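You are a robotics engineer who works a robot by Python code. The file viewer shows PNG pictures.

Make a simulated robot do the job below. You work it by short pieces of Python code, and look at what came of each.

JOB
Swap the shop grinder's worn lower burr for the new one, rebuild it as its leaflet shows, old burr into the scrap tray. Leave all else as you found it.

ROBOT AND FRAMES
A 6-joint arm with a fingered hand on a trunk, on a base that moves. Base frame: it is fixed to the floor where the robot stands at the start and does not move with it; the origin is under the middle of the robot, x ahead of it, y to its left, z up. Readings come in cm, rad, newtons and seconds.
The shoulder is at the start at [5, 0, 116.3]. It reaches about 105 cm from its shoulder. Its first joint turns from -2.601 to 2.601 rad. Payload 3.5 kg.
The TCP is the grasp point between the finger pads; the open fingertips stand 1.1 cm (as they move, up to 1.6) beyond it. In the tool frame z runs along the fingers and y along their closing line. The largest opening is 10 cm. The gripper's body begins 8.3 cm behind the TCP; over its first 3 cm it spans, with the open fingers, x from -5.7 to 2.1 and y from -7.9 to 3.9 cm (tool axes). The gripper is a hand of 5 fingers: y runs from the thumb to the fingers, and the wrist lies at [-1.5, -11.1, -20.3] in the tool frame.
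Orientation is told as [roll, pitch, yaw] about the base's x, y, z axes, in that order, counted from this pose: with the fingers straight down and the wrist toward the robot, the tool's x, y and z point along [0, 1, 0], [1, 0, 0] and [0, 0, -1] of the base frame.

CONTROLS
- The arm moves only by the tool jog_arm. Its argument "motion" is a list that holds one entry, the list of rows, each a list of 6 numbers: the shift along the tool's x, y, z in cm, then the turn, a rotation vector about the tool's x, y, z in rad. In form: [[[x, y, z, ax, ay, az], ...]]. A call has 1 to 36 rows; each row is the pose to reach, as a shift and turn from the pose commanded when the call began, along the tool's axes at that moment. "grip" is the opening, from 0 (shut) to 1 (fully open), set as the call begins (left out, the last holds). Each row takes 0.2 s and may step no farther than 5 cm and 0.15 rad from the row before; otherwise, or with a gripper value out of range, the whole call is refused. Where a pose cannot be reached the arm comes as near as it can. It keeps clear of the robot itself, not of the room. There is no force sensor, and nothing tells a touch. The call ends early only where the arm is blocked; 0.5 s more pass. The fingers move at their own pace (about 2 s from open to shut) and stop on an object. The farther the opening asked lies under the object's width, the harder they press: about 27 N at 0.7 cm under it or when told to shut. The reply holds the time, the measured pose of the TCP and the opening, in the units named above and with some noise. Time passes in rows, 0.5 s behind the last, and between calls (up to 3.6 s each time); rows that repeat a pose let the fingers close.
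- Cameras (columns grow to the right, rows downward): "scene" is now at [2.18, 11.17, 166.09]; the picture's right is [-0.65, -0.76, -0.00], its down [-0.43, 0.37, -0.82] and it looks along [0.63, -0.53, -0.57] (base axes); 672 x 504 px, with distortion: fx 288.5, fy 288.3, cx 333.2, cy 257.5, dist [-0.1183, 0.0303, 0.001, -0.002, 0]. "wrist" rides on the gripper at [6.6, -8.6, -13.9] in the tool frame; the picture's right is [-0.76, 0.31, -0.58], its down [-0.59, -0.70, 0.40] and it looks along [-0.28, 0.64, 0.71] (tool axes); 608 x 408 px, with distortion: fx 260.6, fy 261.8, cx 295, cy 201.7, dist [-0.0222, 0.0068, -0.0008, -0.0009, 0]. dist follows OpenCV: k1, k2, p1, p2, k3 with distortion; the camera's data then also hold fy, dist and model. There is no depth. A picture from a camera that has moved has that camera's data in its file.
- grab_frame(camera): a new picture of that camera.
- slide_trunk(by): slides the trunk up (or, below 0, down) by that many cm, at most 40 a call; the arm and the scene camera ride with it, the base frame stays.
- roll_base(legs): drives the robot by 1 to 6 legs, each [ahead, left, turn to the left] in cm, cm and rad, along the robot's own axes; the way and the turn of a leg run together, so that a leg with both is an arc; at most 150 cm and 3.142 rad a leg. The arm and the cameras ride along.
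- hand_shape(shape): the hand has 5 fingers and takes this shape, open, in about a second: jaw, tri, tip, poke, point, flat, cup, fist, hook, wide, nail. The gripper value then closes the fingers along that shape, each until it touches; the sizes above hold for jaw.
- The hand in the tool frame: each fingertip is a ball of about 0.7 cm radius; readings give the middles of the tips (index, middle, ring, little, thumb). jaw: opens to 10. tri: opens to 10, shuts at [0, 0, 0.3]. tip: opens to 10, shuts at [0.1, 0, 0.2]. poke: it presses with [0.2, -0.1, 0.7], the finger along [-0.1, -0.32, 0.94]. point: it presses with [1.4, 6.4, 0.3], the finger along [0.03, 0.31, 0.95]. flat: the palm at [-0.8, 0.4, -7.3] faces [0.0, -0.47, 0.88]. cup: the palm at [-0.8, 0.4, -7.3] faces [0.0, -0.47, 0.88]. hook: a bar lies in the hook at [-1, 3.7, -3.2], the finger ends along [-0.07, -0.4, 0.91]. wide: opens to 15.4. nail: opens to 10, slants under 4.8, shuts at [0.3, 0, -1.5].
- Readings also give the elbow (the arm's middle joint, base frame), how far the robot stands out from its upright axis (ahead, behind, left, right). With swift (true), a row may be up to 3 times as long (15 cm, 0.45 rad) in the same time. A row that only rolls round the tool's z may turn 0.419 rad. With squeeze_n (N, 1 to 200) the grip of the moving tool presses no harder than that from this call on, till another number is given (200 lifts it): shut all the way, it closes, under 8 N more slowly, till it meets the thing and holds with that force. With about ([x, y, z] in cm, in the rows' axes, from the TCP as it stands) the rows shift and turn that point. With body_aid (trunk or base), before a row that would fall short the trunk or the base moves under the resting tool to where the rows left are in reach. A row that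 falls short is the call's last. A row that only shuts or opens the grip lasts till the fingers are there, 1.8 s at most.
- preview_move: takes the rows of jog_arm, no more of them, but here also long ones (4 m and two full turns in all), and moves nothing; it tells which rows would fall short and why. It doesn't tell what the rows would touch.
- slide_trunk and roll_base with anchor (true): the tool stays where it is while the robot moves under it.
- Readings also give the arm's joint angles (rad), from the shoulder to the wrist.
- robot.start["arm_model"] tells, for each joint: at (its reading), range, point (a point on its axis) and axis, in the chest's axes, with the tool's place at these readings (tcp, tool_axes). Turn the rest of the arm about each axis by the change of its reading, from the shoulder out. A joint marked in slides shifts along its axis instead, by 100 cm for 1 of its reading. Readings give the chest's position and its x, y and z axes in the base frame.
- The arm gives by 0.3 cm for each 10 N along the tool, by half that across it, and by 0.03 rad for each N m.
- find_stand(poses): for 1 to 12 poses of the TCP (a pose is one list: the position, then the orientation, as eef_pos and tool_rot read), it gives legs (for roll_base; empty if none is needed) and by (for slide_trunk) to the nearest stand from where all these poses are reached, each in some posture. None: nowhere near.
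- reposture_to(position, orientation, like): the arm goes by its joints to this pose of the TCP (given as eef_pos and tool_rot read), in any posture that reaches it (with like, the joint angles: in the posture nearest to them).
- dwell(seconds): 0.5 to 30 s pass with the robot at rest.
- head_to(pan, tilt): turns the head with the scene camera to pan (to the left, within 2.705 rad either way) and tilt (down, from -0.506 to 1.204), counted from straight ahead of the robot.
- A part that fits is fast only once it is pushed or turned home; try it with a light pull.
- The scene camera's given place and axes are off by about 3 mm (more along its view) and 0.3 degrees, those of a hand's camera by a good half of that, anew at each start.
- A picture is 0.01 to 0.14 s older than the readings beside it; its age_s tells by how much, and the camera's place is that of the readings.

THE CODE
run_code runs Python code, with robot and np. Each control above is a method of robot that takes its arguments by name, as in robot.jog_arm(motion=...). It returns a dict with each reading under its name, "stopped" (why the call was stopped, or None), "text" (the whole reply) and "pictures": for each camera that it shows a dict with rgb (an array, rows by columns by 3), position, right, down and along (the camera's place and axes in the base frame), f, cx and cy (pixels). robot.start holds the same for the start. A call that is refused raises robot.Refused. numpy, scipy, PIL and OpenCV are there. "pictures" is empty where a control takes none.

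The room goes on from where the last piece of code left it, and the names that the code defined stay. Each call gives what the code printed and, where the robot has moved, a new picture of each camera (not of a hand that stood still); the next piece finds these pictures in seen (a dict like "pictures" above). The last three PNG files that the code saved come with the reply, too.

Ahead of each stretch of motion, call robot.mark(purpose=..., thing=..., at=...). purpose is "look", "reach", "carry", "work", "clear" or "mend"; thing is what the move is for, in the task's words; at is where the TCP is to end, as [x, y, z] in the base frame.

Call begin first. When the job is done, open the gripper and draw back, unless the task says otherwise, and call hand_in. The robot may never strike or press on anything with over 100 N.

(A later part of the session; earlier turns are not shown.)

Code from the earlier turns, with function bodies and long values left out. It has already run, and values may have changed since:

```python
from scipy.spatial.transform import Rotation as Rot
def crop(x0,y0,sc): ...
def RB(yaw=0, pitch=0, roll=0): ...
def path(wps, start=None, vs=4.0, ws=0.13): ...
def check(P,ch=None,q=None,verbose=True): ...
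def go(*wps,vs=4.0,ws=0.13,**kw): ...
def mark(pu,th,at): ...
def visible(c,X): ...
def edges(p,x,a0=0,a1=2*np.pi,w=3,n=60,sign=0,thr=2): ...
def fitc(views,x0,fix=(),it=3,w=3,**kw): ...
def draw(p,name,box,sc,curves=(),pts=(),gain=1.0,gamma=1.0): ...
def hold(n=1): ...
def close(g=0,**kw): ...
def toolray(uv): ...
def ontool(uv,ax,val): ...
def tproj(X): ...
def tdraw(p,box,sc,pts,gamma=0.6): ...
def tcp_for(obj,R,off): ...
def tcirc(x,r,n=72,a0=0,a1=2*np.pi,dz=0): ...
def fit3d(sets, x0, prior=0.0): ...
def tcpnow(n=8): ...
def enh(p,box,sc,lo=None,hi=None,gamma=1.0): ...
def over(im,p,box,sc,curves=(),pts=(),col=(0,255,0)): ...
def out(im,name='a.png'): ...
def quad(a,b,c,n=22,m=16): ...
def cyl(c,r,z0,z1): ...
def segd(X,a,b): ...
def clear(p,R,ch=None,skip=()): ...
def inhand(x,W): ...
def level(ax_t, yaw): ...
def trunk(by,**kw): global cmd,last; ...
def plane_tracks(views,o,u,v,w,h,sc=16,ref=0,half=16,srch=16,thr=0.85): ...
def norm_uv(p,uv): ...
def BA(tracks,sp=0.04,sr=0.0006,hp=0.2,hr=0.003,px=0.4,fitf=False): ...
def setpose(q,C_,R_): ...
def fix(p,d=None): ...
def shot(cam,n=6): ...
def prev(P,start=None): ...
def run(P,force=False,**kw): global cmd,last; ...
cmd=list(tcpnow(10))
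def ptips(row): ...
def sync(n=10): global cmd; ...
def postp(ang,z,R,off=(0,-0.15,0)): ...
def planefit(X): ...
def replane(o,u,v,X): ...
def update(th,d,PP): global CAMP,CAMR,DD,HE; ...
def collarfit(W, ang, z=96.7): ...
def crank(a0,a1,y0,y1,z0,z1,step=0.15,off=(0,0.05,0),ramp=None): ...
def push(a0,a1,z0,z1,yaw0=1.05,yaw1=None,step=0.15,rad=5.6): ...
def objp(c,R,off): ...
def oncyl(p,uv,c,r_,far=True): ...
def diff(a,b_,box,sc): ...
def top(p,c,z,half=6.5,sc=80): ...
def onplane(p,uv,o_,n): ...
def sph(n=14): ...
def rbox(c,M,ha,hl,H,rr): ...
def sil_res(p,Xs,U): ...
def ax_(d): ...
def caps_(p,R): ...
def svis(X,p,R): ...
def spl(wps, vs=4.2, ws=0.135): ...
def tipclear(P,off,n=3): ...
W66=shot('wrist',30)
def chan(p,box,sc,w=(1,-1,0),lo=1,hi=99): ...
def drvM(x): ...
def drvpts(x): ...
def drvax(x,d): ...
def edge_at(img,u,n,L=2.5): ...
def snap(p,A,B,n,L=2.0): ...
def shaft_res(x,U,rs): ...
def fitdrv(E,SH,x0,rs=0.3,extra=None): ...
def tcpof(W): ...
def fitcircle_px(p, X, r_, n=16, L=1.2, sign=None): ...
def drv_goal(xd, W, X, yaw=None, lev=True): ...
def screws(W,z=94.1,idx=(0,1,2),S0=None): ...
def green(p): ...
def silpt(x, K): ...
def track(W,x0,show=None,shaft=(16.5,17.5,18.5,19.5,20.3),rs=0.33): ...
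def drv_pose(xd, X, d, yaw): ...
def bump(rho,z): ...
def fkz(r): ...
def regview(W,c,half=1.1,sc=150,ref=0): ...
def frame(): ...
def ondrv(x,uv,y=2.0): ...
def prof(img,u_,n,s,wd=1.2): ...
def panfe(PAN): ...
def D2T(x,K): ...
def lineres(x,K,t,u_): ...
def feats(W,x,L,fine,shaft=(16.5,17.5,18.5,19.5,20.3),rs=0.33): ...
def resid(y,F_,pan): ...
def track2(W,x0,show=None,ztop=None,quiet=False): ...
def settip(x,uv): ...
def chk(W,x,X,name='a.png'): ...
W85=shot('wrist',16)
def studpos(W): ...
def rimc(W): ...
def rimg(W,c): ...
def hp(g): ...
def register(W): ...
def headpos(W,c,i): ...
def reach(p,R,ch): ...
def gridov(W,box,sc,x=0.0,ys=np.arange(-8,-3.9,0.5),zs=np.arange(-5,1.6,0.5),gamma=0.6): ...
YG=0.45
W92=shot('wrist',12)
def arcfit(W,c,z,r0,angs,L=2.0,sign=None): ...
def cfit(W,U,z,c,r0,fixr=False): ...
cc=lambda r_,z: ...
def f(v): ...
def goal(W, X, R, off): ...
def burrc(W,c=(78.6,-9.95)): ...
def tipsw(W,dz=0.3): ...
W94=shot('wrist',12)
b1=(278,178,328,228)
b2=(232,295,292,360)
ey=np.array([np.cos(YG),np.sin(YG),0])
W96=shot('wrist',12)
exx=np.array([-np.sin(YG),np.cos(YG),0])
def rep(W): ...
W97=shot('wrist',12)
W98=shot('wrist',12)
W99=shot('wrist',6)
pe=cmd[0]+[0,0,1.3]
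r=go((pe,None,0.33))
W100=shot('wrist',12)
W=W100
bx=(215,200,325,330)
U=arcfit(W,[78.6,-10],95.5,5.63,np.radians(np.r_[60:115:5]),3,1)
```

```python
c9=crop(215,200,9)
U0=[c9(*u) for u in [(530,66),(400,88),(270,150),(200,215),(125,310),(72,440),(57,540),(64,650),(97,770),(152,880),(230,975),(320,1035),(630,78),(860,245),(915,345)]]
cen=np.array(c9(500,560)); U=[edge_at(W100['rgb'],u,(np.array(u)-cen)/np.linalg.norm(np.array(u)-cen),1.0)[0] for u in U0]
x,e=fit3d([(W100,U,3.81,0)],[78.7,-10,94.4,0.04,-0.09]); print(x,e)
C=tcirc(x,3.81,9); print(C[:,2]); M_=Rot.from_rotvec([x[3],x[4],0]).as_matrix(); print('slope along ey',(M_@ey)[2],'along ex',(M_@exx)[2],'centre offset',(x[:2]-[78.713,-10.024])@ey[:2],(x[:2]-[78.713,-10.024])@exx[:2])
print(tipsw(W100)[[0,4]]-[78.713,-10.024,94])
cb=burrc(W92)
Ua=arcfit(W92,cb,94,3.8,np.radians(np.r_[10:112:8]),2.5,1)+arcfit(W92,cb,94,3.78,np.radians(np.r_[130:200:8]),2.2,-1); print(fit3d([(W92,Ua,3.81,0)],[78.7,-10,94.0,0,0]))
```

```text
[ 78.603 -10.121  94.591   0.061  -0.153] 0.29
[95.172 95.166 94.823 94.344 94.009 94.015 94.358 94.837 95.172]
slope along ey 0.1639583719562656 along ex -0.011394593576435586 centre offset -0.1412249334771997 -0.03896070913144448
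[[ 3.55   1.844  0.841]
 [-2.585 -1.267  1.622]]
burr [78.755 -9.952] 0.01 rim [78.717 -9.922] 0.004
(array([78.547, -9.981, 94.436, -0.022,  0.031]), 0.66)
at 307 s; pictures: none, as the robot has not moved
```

```python
ZB=94.3
def burrc(W,c=(78.45,-9.95),pr=True):
    for it in range(2):
        U=arcfit(W,c,ZB,3.745,np.radians(np.r_[60:112:6]),2.5,1)+arcfit(W,c,ZB,3.72,np.radians(np.r_[130:190:6]),2.2,-1)
        x,m=cfit(W,U,ZB,c,3.745,True); c=x[:2]
    U=arcfit(W,c,ZB+1.5,5.53,np.radians(np.r_[60:115:5]),3,1); x2,m2=cfit(W,U,ZB+1.5,c,5.53,True)
    if pr: print('burr',x[:2],m,'rim',x2[:2],m2)
    return np.r_[c,ZB]
def rep(W):
    cb=burrc(W); T=tipsw(W,0)[[0,4]]-cb; print('y',T@ey,'x',T@exx,'z',T[:,2],'pt-cmd',tcpof(W)[0]-cmd[0]); return cb
for w in (W66,W85,W92,W96,W98): burrc(w)
mark('mend','old lower burr',cmd[0]+[0,0,2])
r=go((cmd[0]+[0,0,-0.7],None,0.35))
r=run(hold(2)+path([(cmd[0]+[0,0,2.9],None,1.0)]),grip=0.73)
THO=np.array([0.04,-5.8,0.28]); Rth=RB(YG,-0.18); CB=np.array([78.47,-10.0,ZB])
g=(CB-4.42*ey+[0,0,1.35]-Rth@THO-[0.05,-0.05,0.15],Rth)
P=path([(g[0]+[0,0,1.2],RB(YG,-0.1)),(g[0]+[0,0,0.5],Rth),(g[0],Rth)],vs=1.0,ws=0.08)
for p,R in P: print((p+R@THO-CB)@ey,(p+R@THO-CB)[2],(p+R@[0.18,5.46,0.05]-CB)@ey,(p+R@[0.18,5.46,0.05]-CB)[2])
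check(P)
W101=shot('wrist',8); cb=rep(W101); out(enh(W101,(190,160,370,370),5.5,gamma=0.6),'a.png')
```

```text
burr [78.469 -9.914] 0.013 rim [78.468 -9.88 ] 0.014
burr [ 78.428 -10.089] 0.012 rim [ 78.373 -10.042] 0.013
burr [78.578 -9.919] 0.009 rim [78.531 -9.879] 0.005
burr [78.434 -9.939] 0.012 rim [78.414 -9.896] 0.007
burr [ 78.488 -10.016] 0.007 rim [78.475 -9.976] 0.005
t 307.9 pos [78.802 -9.739 95.3  ] err [0.123 0.095 0.262] rerr [-2.  5. -0.] gap 6.05 q [-0.417, 1.492, 0.0, 0.066, 0.01, -0.942, -0.017]
t 309.7 pos [78.81  -9.767 98.08 ] err [0.131 0.066 0.142] rerr [-1. -0.  1.] gap 7.37 q [-0.417, 1.541, 0.0, 0.065, 0.01, -0.984, -0.019]
-5.227529746180723 3.5377295431379565 6.034599541951443 3.4674166894346854
-4.89045468420422 3.1959838927908635 6.353545497799792 3.8386034591704714
-4.530179742751641 2.8562127770209997 6.650605472450162 4.209188006478229
-4.443274078412074 1.6999999999999886 6.593629100494226 3.942157046116037
-4.443274078412074 1.1999999999999886 6.593629100494226 3.442157046116037
4 / 5 [79.55  -9.448 96.814] q [-0.414  1.45   0.     0.02   0.023 -0.622 -0.029]  []
burr [78.484 -9.816] 0.008 rim [78.432 -9.785] 0.008
y [ 4.742 -3.982] x [-0.005  0.028] z [3.179 4.079] pt-cmd [0.239 0.24  0.228]
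at 310 s; pictures: scene, wrist, a.png
```

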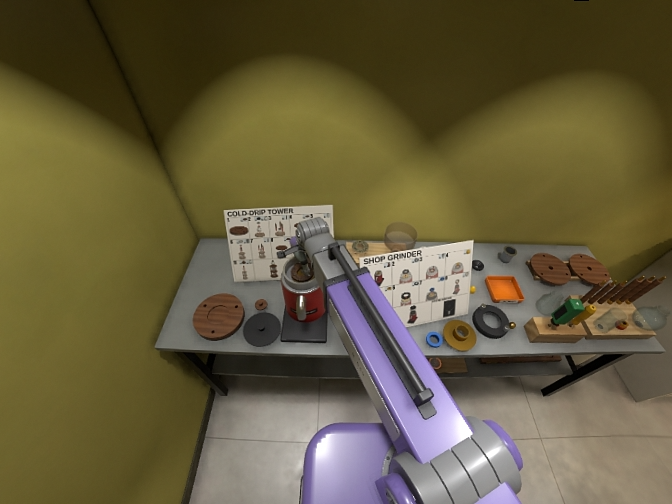

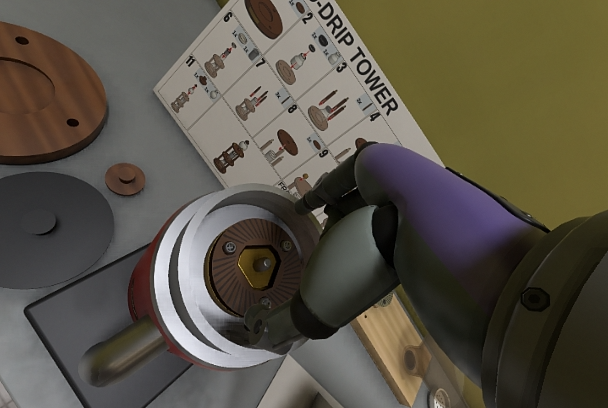

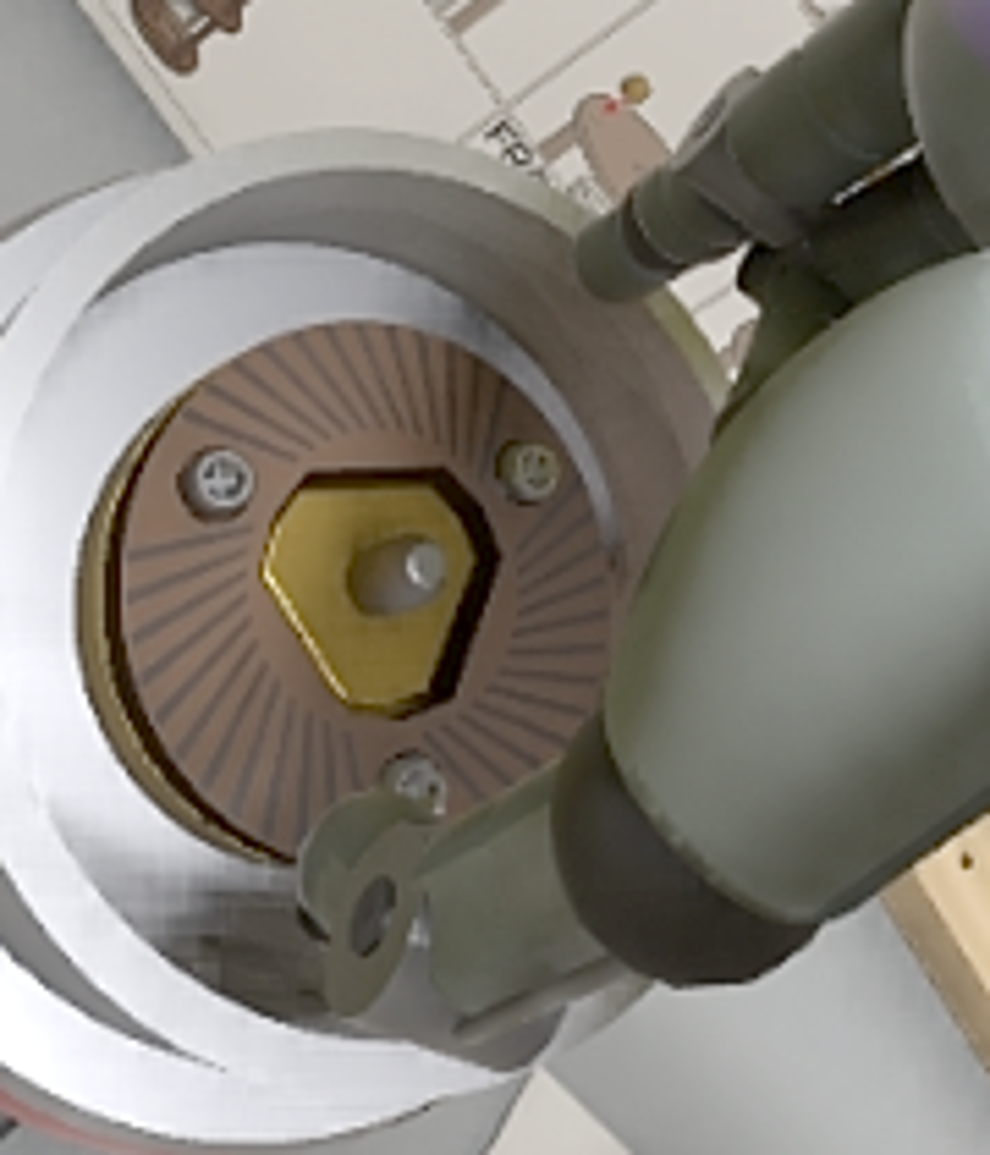

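```python
Rth=RB(YG,-0.2)
g=goal(W101,cb-4.36*ey+[0,0,1.2],Rth,THO)
P=path([(g[0]+[0,0,1.4],RB(YG,-0.08)),(g[0]+[0,0,0.8],g[1]),(g[0],g[1])],vs=0.8,ws=0.07); check(P)
mark('reach','old lower burr',g[0])
r=run(P,grip=1.0); print(r['fingertips'])
W102=shot('wrist',12); cb=rep(W102); out(enh(W102,(170,140,380,380),4.8,gamma=0.6),'a.png')
```

```text
5 / 6 [79.405 -9.54  96.699] q [-0.415  1.439  0.     0.015  0.018 -0.589 -0.023]  []
t 311.3 pos [79.465 -9.688 96.65 ] err [ 0.06  -0.148 -0.049] rerr [-1. -1.  1.] gap 9.96 q [-0.414, 1.438, 0.0, 0.017, 0.021, -0.592, -0.028]
[[0.04, 5.5, -0.07], [-0.88, -1.2, -3.25], [-2.31, -1.66, -4.06], [-3.34, -1.57, -4.94], [-0.05, -5.78, 0.26]]
burr [78.364 -9.952] 0.008 rim [78.237 -9.941] 0.007
y [ 6.44  -4.557] x [-0.093 -0.203] z [3.573 1.042] pt-cmd [-0.025 -0.079  0.029]
at 311 s; pictures: scene, wrist, a.png
```

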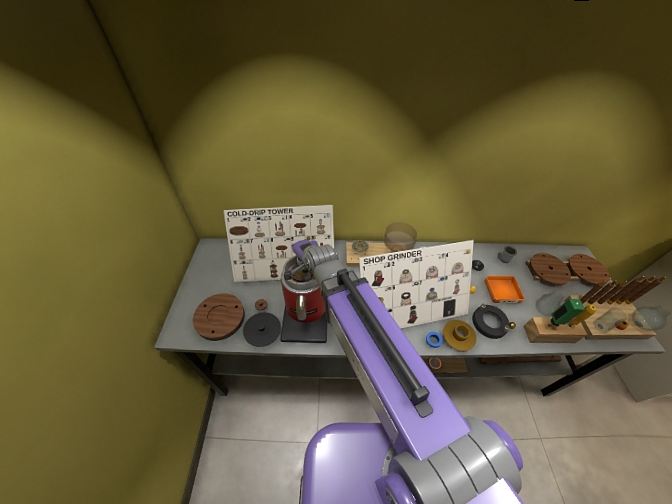

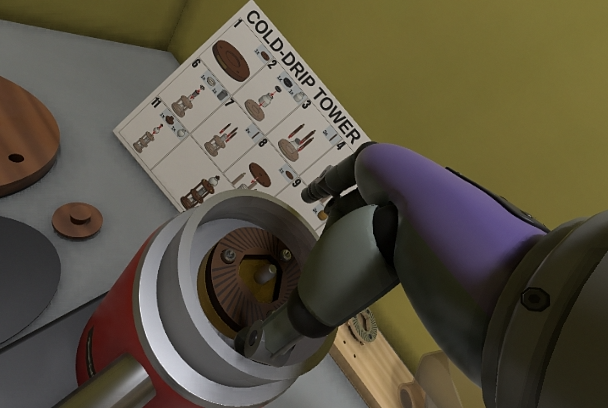

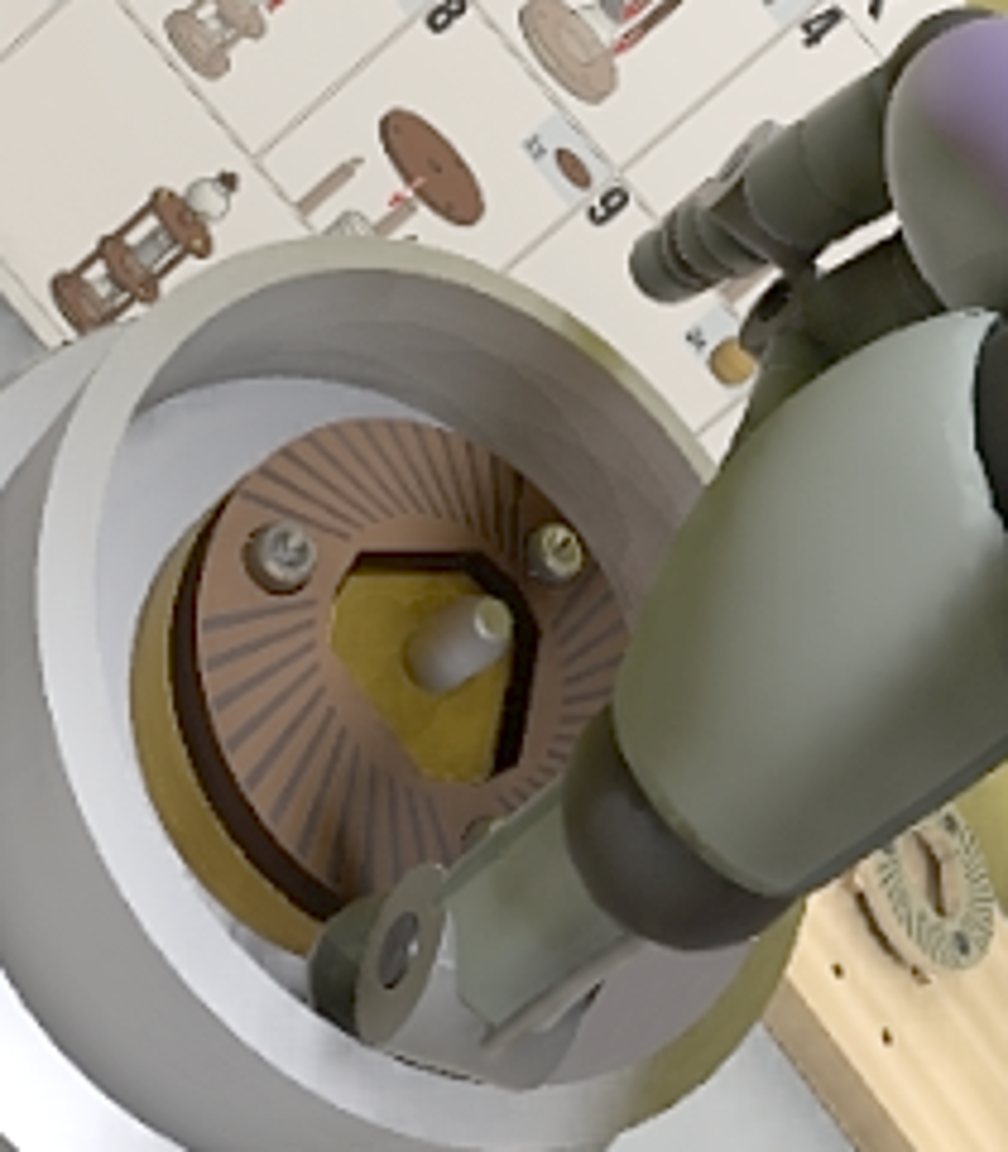

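```python
pe=cmd[0]+0.13*ey+0.17*exx+[0,0,-0.65]
r=go((pe+[0,0,0.45],None),(pe,None,0.23)); print(r['fingertips'])
W103=shot('wrist',12); cb=rep(W103); out(enh(W103,(170,140,380,380),4.8,gamma=0.6),'a.png')
```

```text
t 312.3 pos [79.441 -9.466 96.01 ] err [-0.007 -0.136 -0.039] rerr [0. 2. 1.] gap 9.96 q [-0.417, 1.428, 0.0, 0.019, 0.017, -0.581, -0.023]
[[0.04, 5.5, -0.07], [-0.88, -1.2, -3.25], [-2.31, -1.66, -4.06], [-3.34, -1.57, -4.94], [-0.05, -5.78, 0.26]]
burr [78.594 -9.874] 0.005 rim [78.54  -9.846] 0.005
y [ 6.512 -4.484] x [ 0.072 -0.015] z [3.075 0.539] pt-cmd [ 0.151 -0.021  0.178]
at 312 s; pictures: scene, wrist, a.png
```

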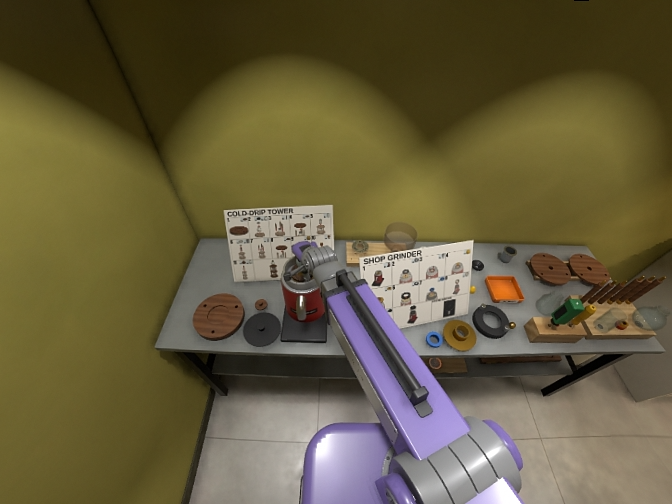

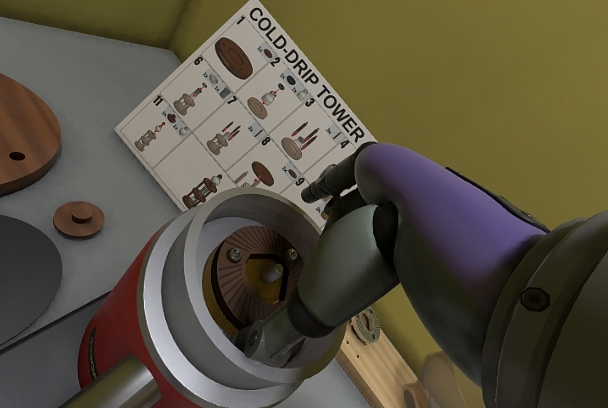

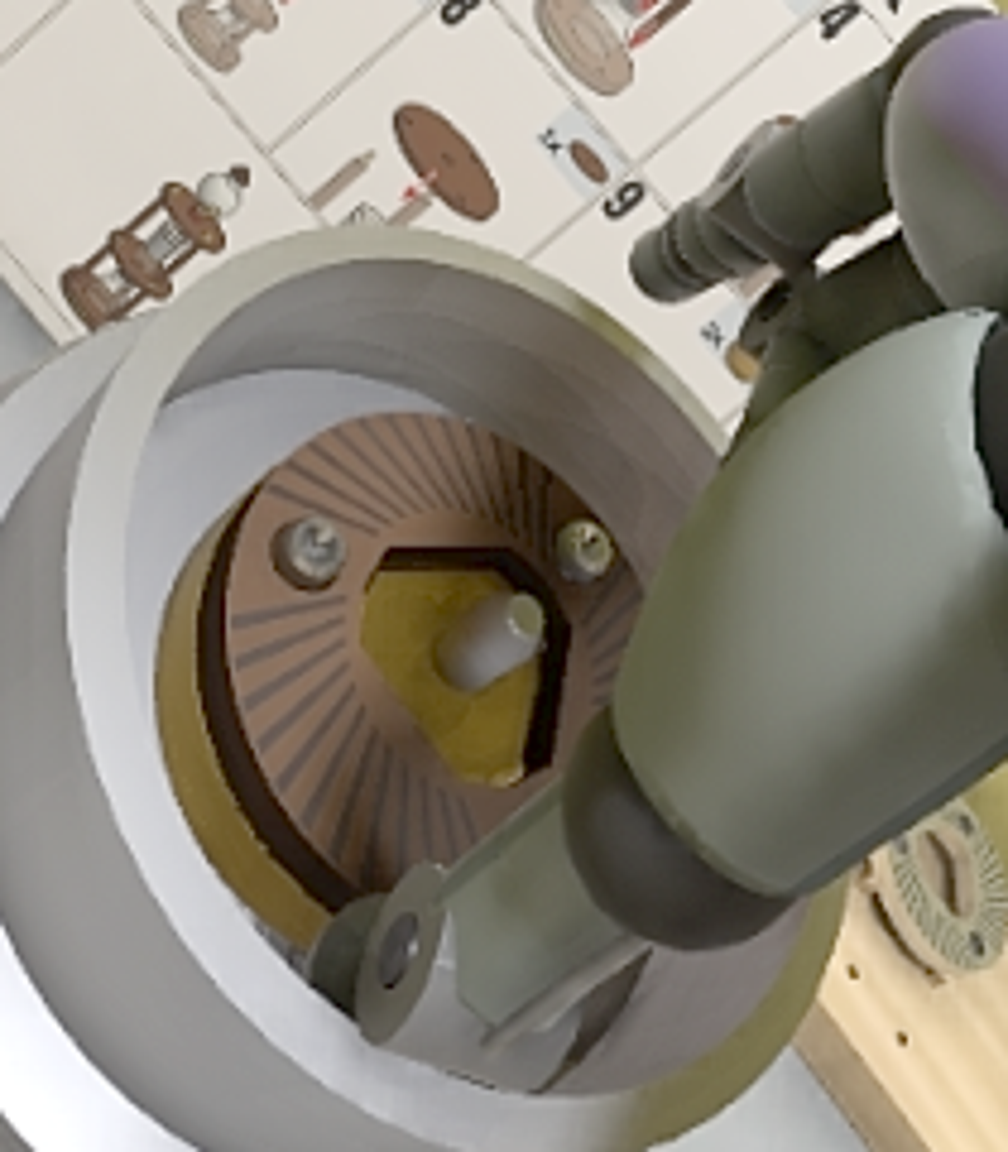

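```python
pe=cmd[0]+0.06*ey+[0,0,-0.27]
r=go((pe,None,0.14)); print(r['fingertips'])
W104=shot('wrist',8); cb=rep(W104)
r=close(0.57,squeeze_n=3)
W105=shot('wrist',12); cb=rep(W105); out(np.hstack([enh(w,(190,160,350,380),4.4,gamma=0.6) for w in (W104,W105)]),'a.png')
```

```text
t 313.0 pos [79.509 -9.31  95.88 ] err [ 0.007 -0.006  0.101] rerr [-1.  6.  1.] gap 9.97 q [-0.419, 1.422, 0.0, 0.021, 0.016, -0.578, -0.021]
[[0.04, 5.5, -0.07], [-0.88, -1.2, -3.25], [-2.31, -1.66, -4.06], [-3.34, -1.57, -4.94], [-0.05, -5.78, 0.26]]
burr [78.503 -9.927] 0.004 rim [78.426 -9.897] 0.009
y [ 6.571 -4.428] x [0.147 0.051] z [2.786 0.26 ] pt-cmd [ 0.027 -0.012  0.164]
t 314.2 pos [79.412 -9.37  95.83 ] err [-0.09  -0.066  0.051] rerr [-1.  2. -0.] gap 7.42 q [-0.419, 1.422, 0.0, 0.019, 0.016, -0.576, -0.019]
tips [[-0.01, 4.15, 0.26], [-0.94, -1.27, -3.63], [-2.29, -1.81, -4.42], [-3.23, -1.65, -5.13], [-0.04, -5.51, 0.35]]
burr [ 78.48  -10.036] 0.006 rim [ 78.328 -10.021] 0.007
y [ 5.108 -4.347] x [0.098 0.081] z [2.281 0.302] pt-cmd [-0.182 -0.2    0.245]
at 314 s; pictures: scene, wrist, a.png
```

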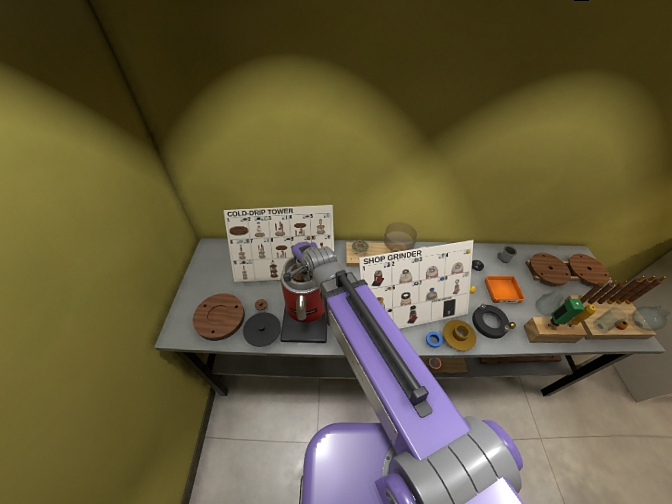

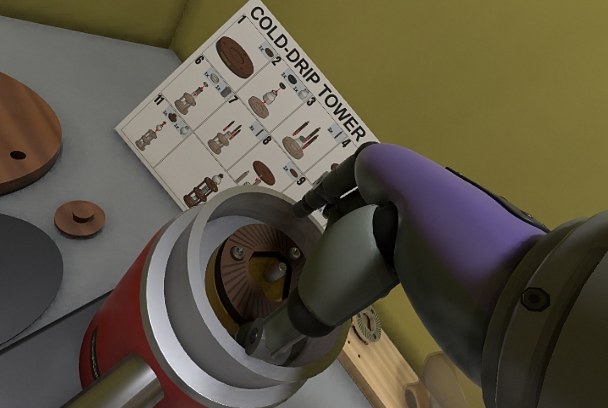

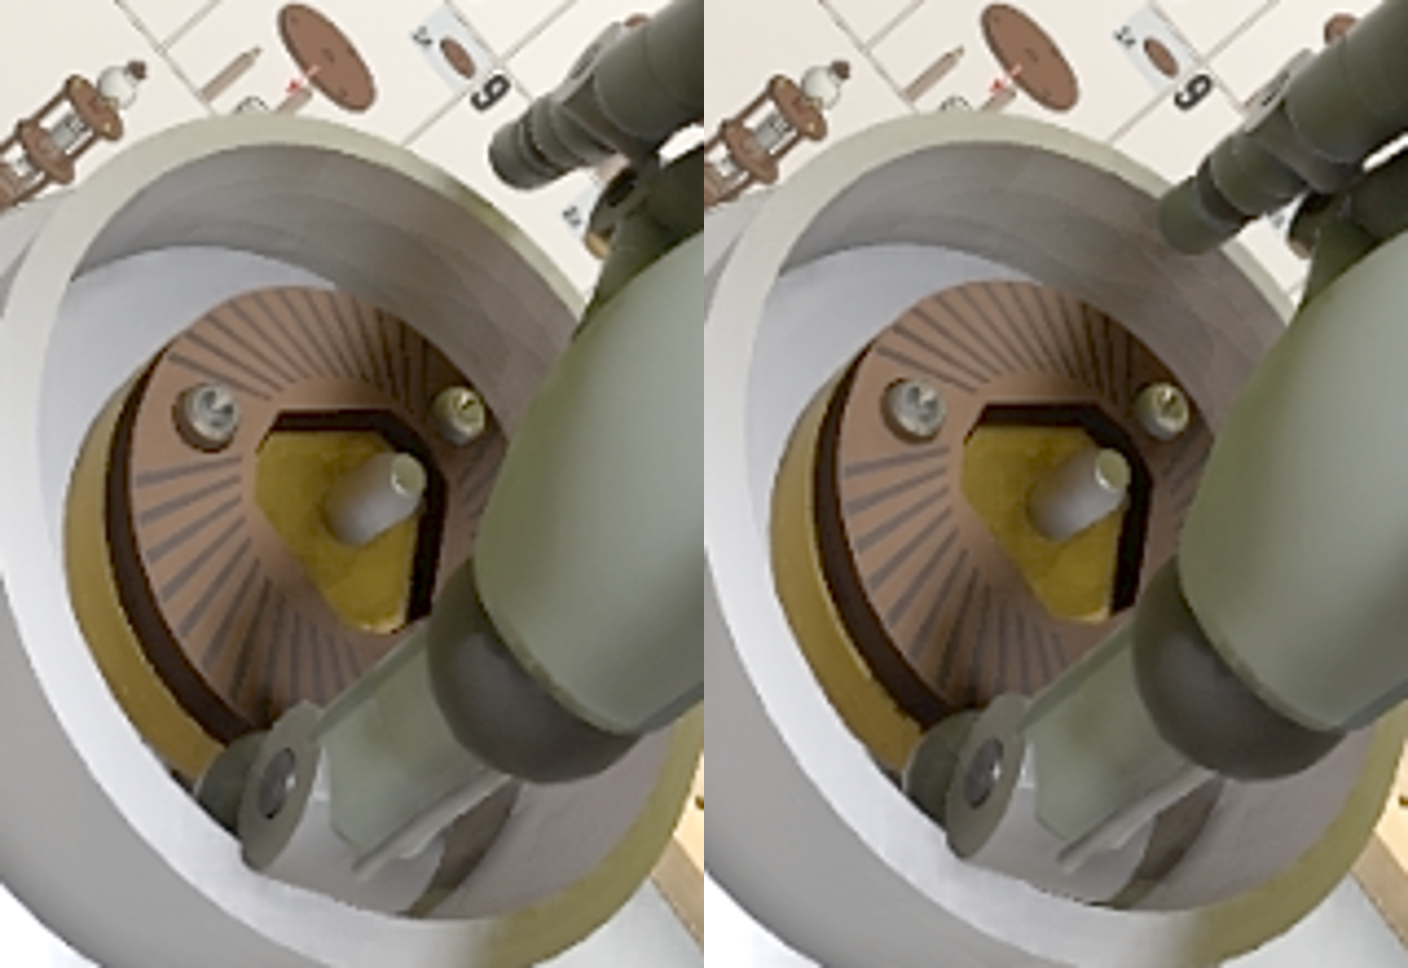

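```python
r=close(0.56,squeeze_n=5.5)
W106=shot('wrist',12); cb=rep(W106); out(np.hstack([enh(w,(190,160,350,380),4.4,gamma=0.6) for w in (W105,W106)]),'a.png')
```

```text
t 314.9 pos [79.271 -9.422 95.76 ] err [-0.231 -0.118 -0.019] rerr [-6.  7.  0.] gap 7.36 q [-0.419, 1.424, 0.0, 0.019, 0.014, -0.585, -0.019]
tips [[0.01, 3.09, 0.4], [-0.74, -1.59, -4.47], [-2.38, -1.92, -5.21], [-3.2, -1.65, -6.07], [-0.04, -5.25, 0.32]]
burr [78.677 -9.933] 0.013 rim [78.527 -9.933] 0.006
y [ 3.952 -4.252] x [0.13 0.08] z [1.879 0.378] pt-cmd [-0.119 -0.153  0.208]
at 316 s; pictures: scene, wrist, a.png
```

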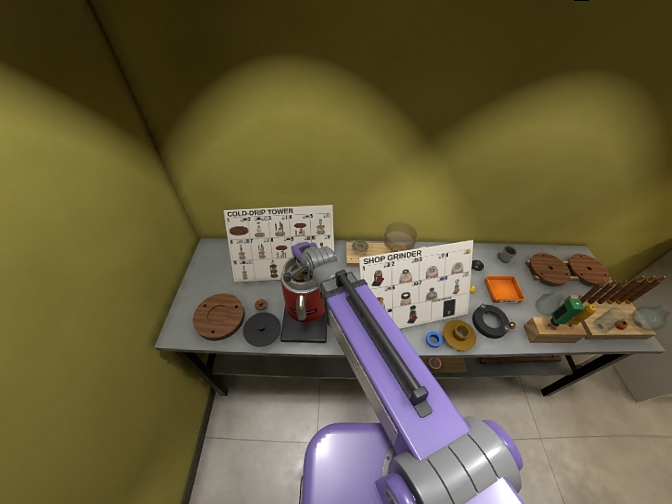

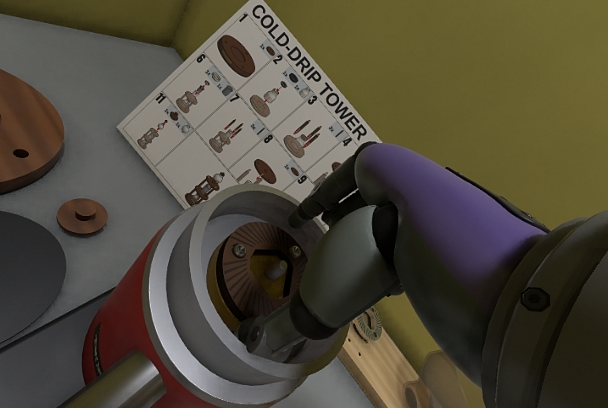

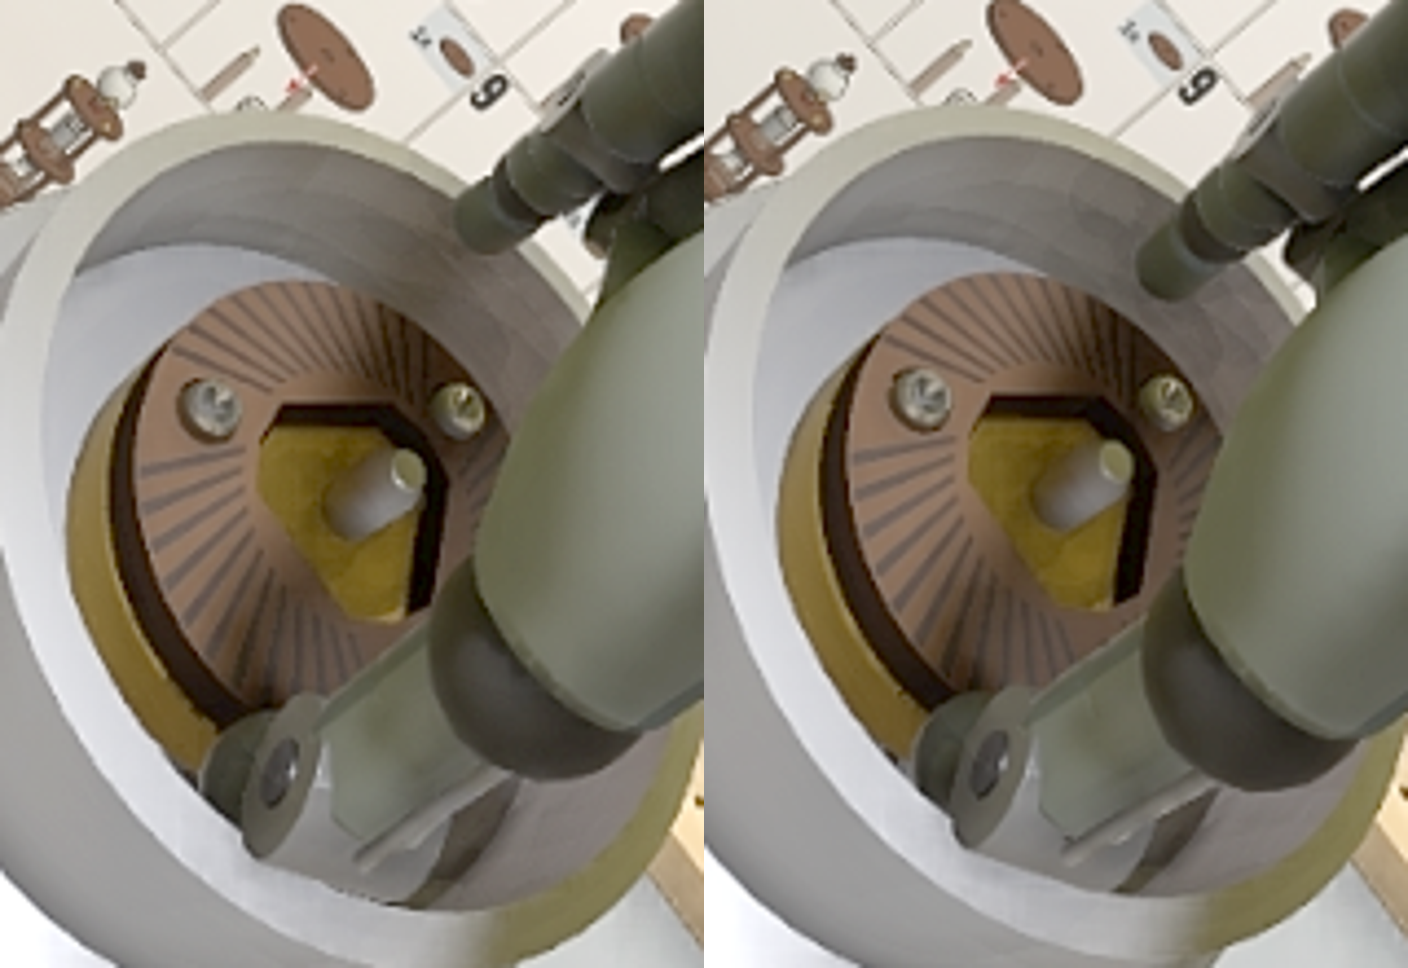

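```python
th=np.array([-0.04,-5.35,0.32]); Xt=cmd[0]+cmd[1]@th
def pivot(X,off,R): return (np.array(X)-R@off,R)
dRc=cmd[1]@RB(YG,-0.2).T
P=[pivot(Xt+0.08*ey+[0,0,-0.05],th,dRc@RB(YG,-0.165)),pivot(Xt+0.08*ey+[0,0,-0.1],th,dRc@RB(YG,-0.13))]
r=run(P,grip=0.56,squeeze_n=4.1); print(r['fingertips'])
W107=shot('wrist',12); cb=rep(W107); out(np.hstack([enh(w,(190,160,350,380),4.4,gamma=0.6) for w in (W106,W107)]),'a.png')
```

```text
t 319.3 pos [79.491 -9.389 95.43 ] err [-0.16  -0.155  0.116] rerr [-2.  6.  3.] gap 7.59 q [-0.419, 1.438, 0.0, 0.033, 0.012, -0.667, -0.017]
[[0.0, 3.33, 0.4], [-0.83, -1.56, -4.61], [-2.29, -1.76, -5.38], [-3.2, -1.65, -6.07], [0.08, -5.29, 0.26]]
burr [78.561 -9.916] 0.006 rim [78.394 -9.912] 0.006
y [ 4.323 -4.25 ] x [0.064 0.148] z [1.233 0.325] pt-cmd [-0.245 -0.201  0.212]
at 321 s; pictures: scene, wrist, a.png
```

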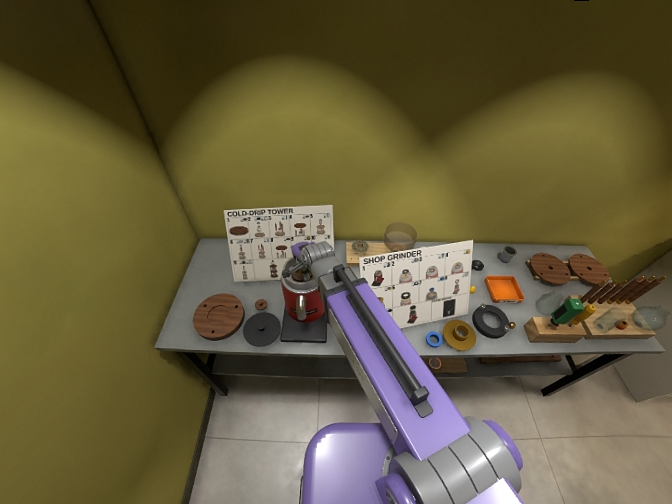

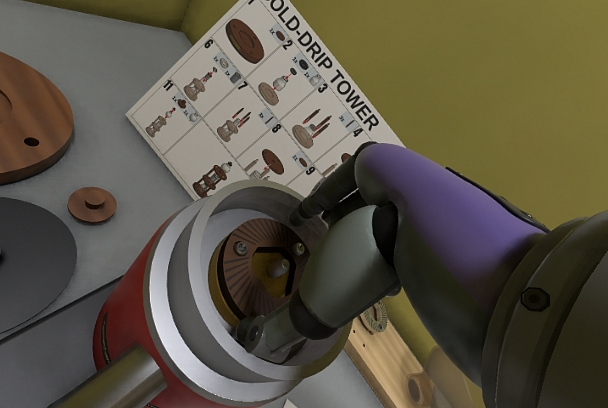

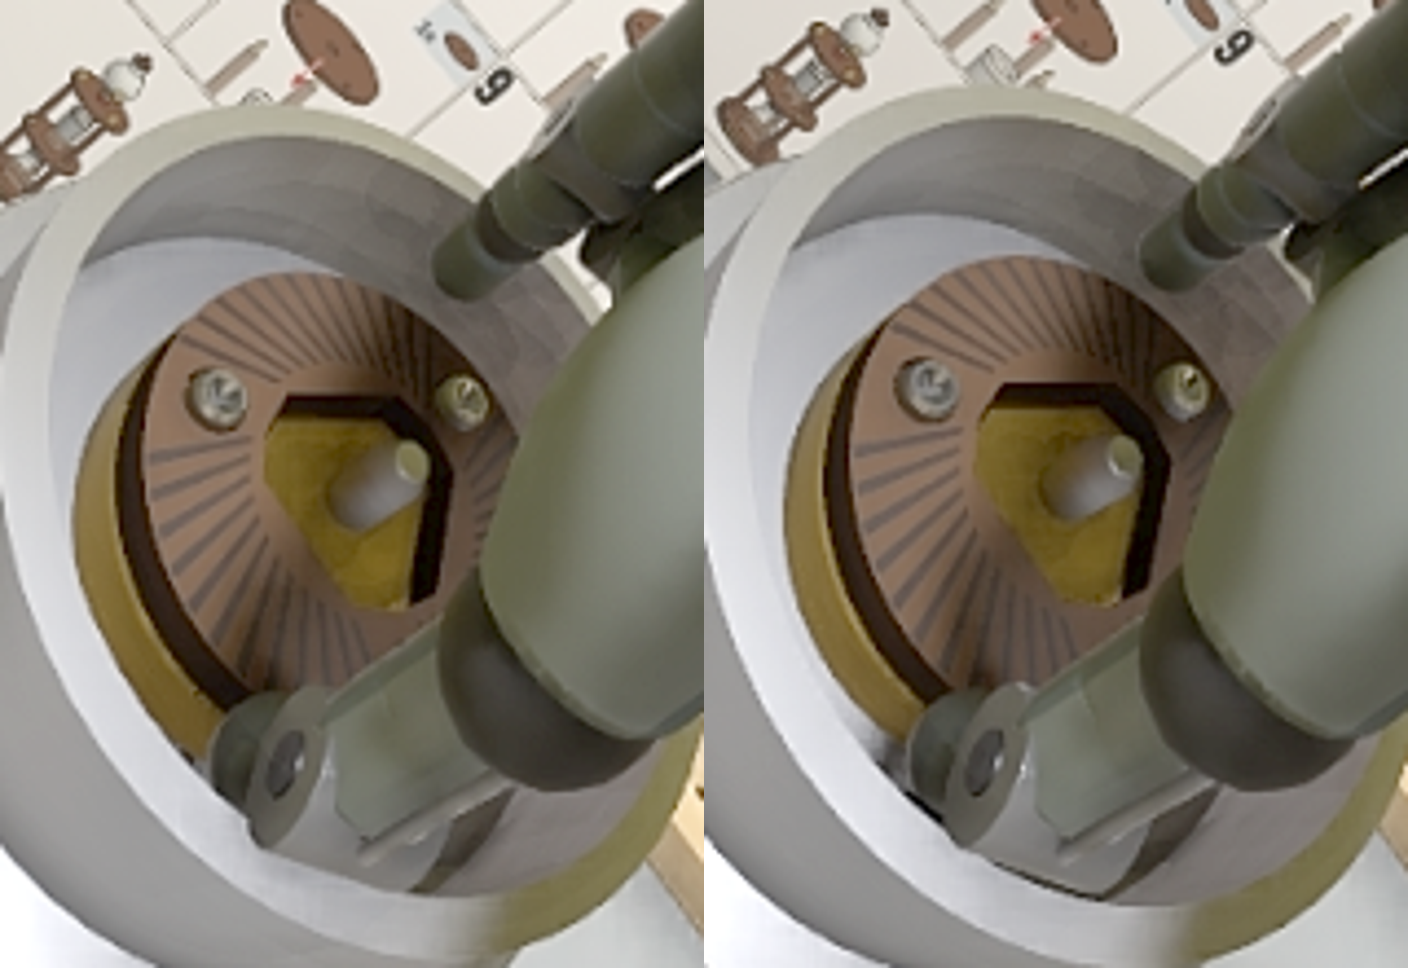

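```python
Xt=cmd[0]+cmd[1]@th
P=[pivot(Xt+0.12*ey*min(1,k/2)+[0,0,-0.55*min(1,k/3)],th,dRc@RB(YG,-0.13+0.115*k/4)) for k in range(1,5)]
r=run(P,grip=0.56,squeeze_n=3.8); print(r['fingertips'])
W108=shot('wrist',12); cb=rep(W108); out(np.hstack([enh(w,(190,160,350,380),4.4,gamma=0.6) for w in (W107,W108)]),'a.png')
```

```text
t 324.0 pos [79.625 -9.244 94.26 ] err [-0.208 -0.099  0.107] rerr [-2.  3.  4.] gap 7.74 q [-0.419, 1.449, 0.0, 0.058, 0.012, -0.791, -0.017]
[[0.03, 3.35, 0.34], [-0.88, -1.47, -4.49], [-2.32, -1.93, -5.1], [-3.16, -1.82, -5.8], [0.1, -5.43, 0.24]]
burr [78.503 -9.965] 0.007 rim [78.39  -9.946] 0.003
y [ 4.621 -4.16 ] x [0.151 0.226] z [-0.08  -0.079] pt-cmd [-0.242 -0.158  0.369]
at 325 s; pictures: scene, wrist, a.png
```

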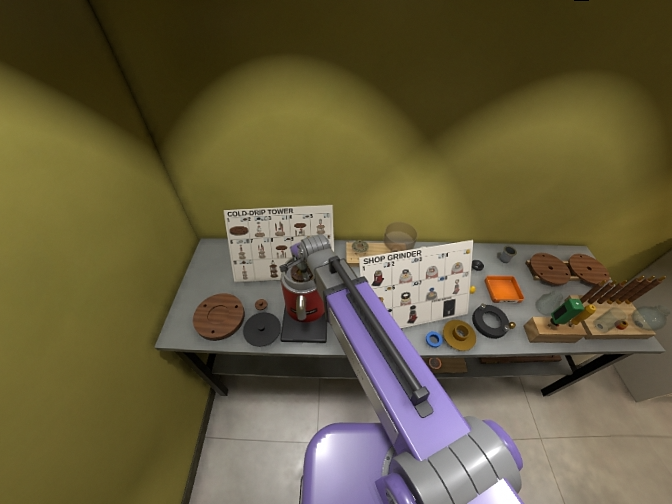

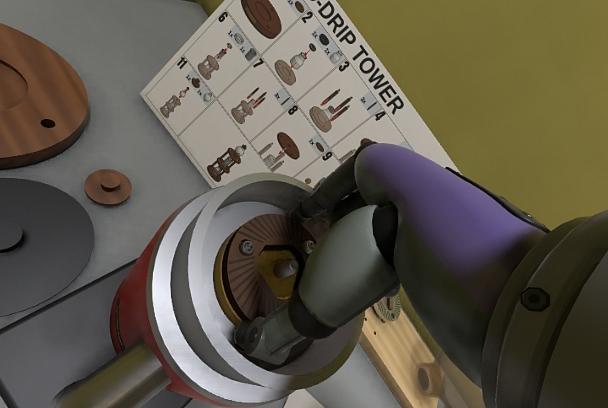

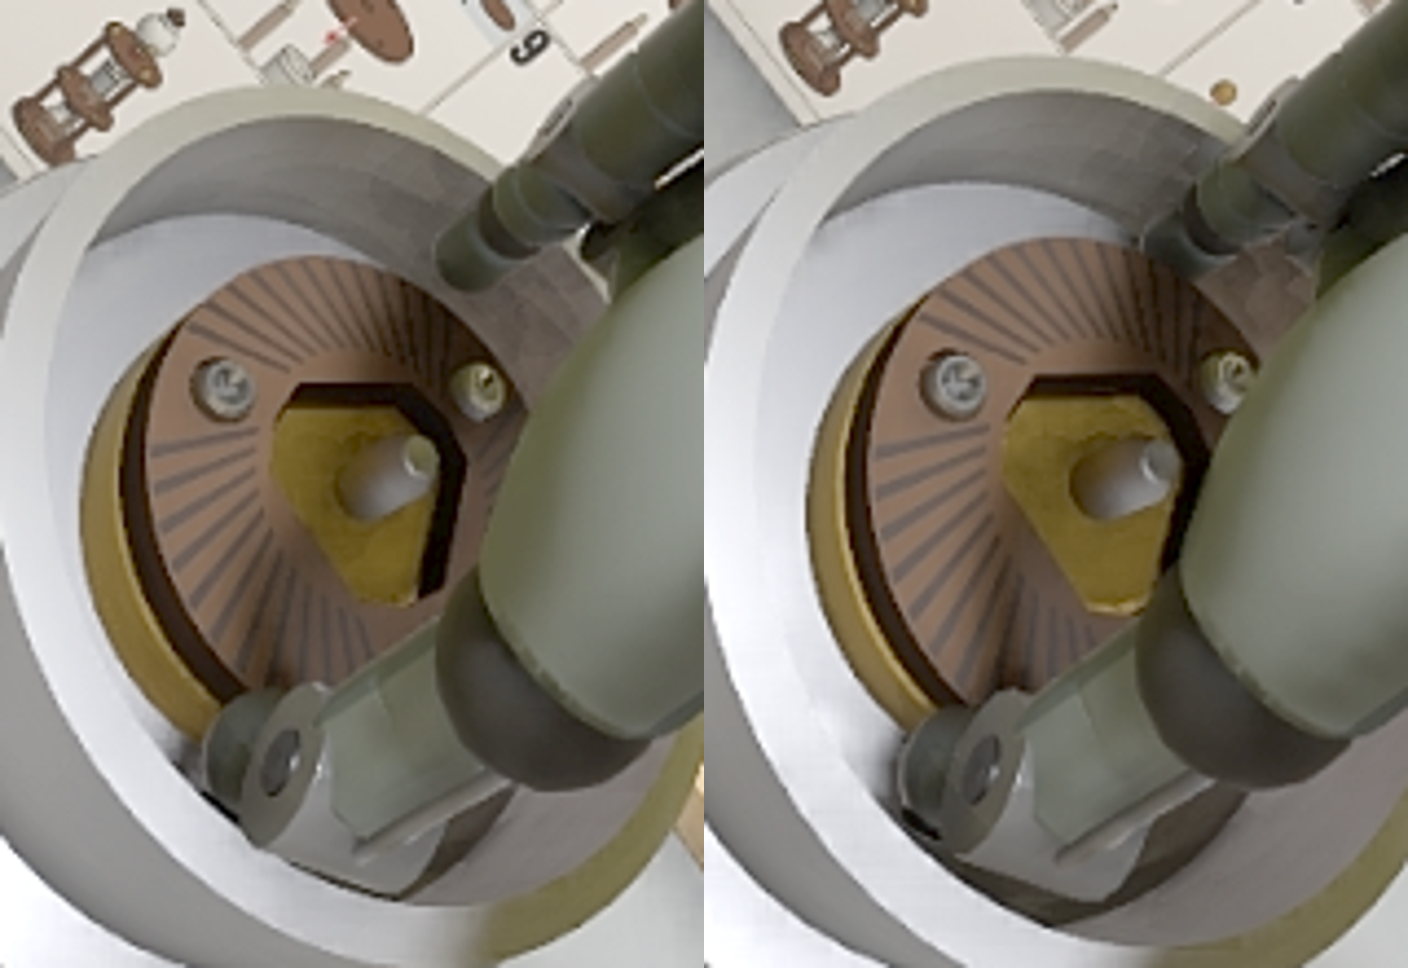

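```python
pe=cmd[0]-0.12*exx+[0,0,-0.14]
r=run([(pe,cmd[1])],grip=0.56,squeeze_n=3.8)
pe=cmd[0]-0.35*ey
r=run([(pe,cmd[1])]*2,grip=0.5,squeeze_n=12); print(r['fingertips'])
W109=shot('wrist',4); cb=rep(W109)
p0=cmd[0].copy(); P=[(p0-dy*ey+[0,0,dz],cmd[1]) for dy,dz in ((0.1,0.25),(0.25,0.55),(0.4,0.9),(0.5,1.3),(0.55,1.8),(0.55,2.4))]
mark('carry','old lower burr',P[-1][0])
r=run(P); print(r['fingertips'])
W110=shot('wrist',12); out(np.hstack([enh(w,(190,160,350,380),4.4,gamma=0.6) for w in (W109,W110)]),'a.png')
```

```text
t 328.0 pos [79.613 -9.238 94.2  ] err [-0.273  0.016  0.187] rerr [1. 4. 1.] gap 7.72 q [-0.417, 1.445, 0.0, 0.056, 0.014, -0.787, -0.019]
t 329.1 pos [79.466 -9.448 94.22 ] err [-0.104 -0.042  0.207] rerr [-2.  8.  0.] gap 7.46 q [-0.417, 1.447, 0.0, 0.054, 0.012, -0.792, -0.017]
[[0.07, 3.1, 0.39], [-0.78, -1.48, -4.83], [-2.35, -1.81, -5.45], [-3.27, -1.71, -6.15], [0.24, -5.09, 0.37]]
burr [78.427 -9.948] 0.026 rim [78.61  -9.925] 0.006
y [ 4.374 -3.815] x [-0.018  0.173] z [-0.294 -0.315] pt-cmd [ 0.037 -0.061  0.367]
t 330.8 pos [79.129 -9.61  96.48 ] err [0.054 0.035 0.067] rerr [-2.  4.  2.] gap 6.92 q [-0.417, 1.489, 0.0, 0.047, 0.012, -0.827, -0.017]
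[[-0.07, 3.28, 0.41], [-0.87, -1.62, -4.95], [-2.25, -1.92, -5.47], [-3.27, -1.73, -6.15], [0.09, -4.89, 0.29]]
at 331 s; pictures: scene, wrist, a.png
```

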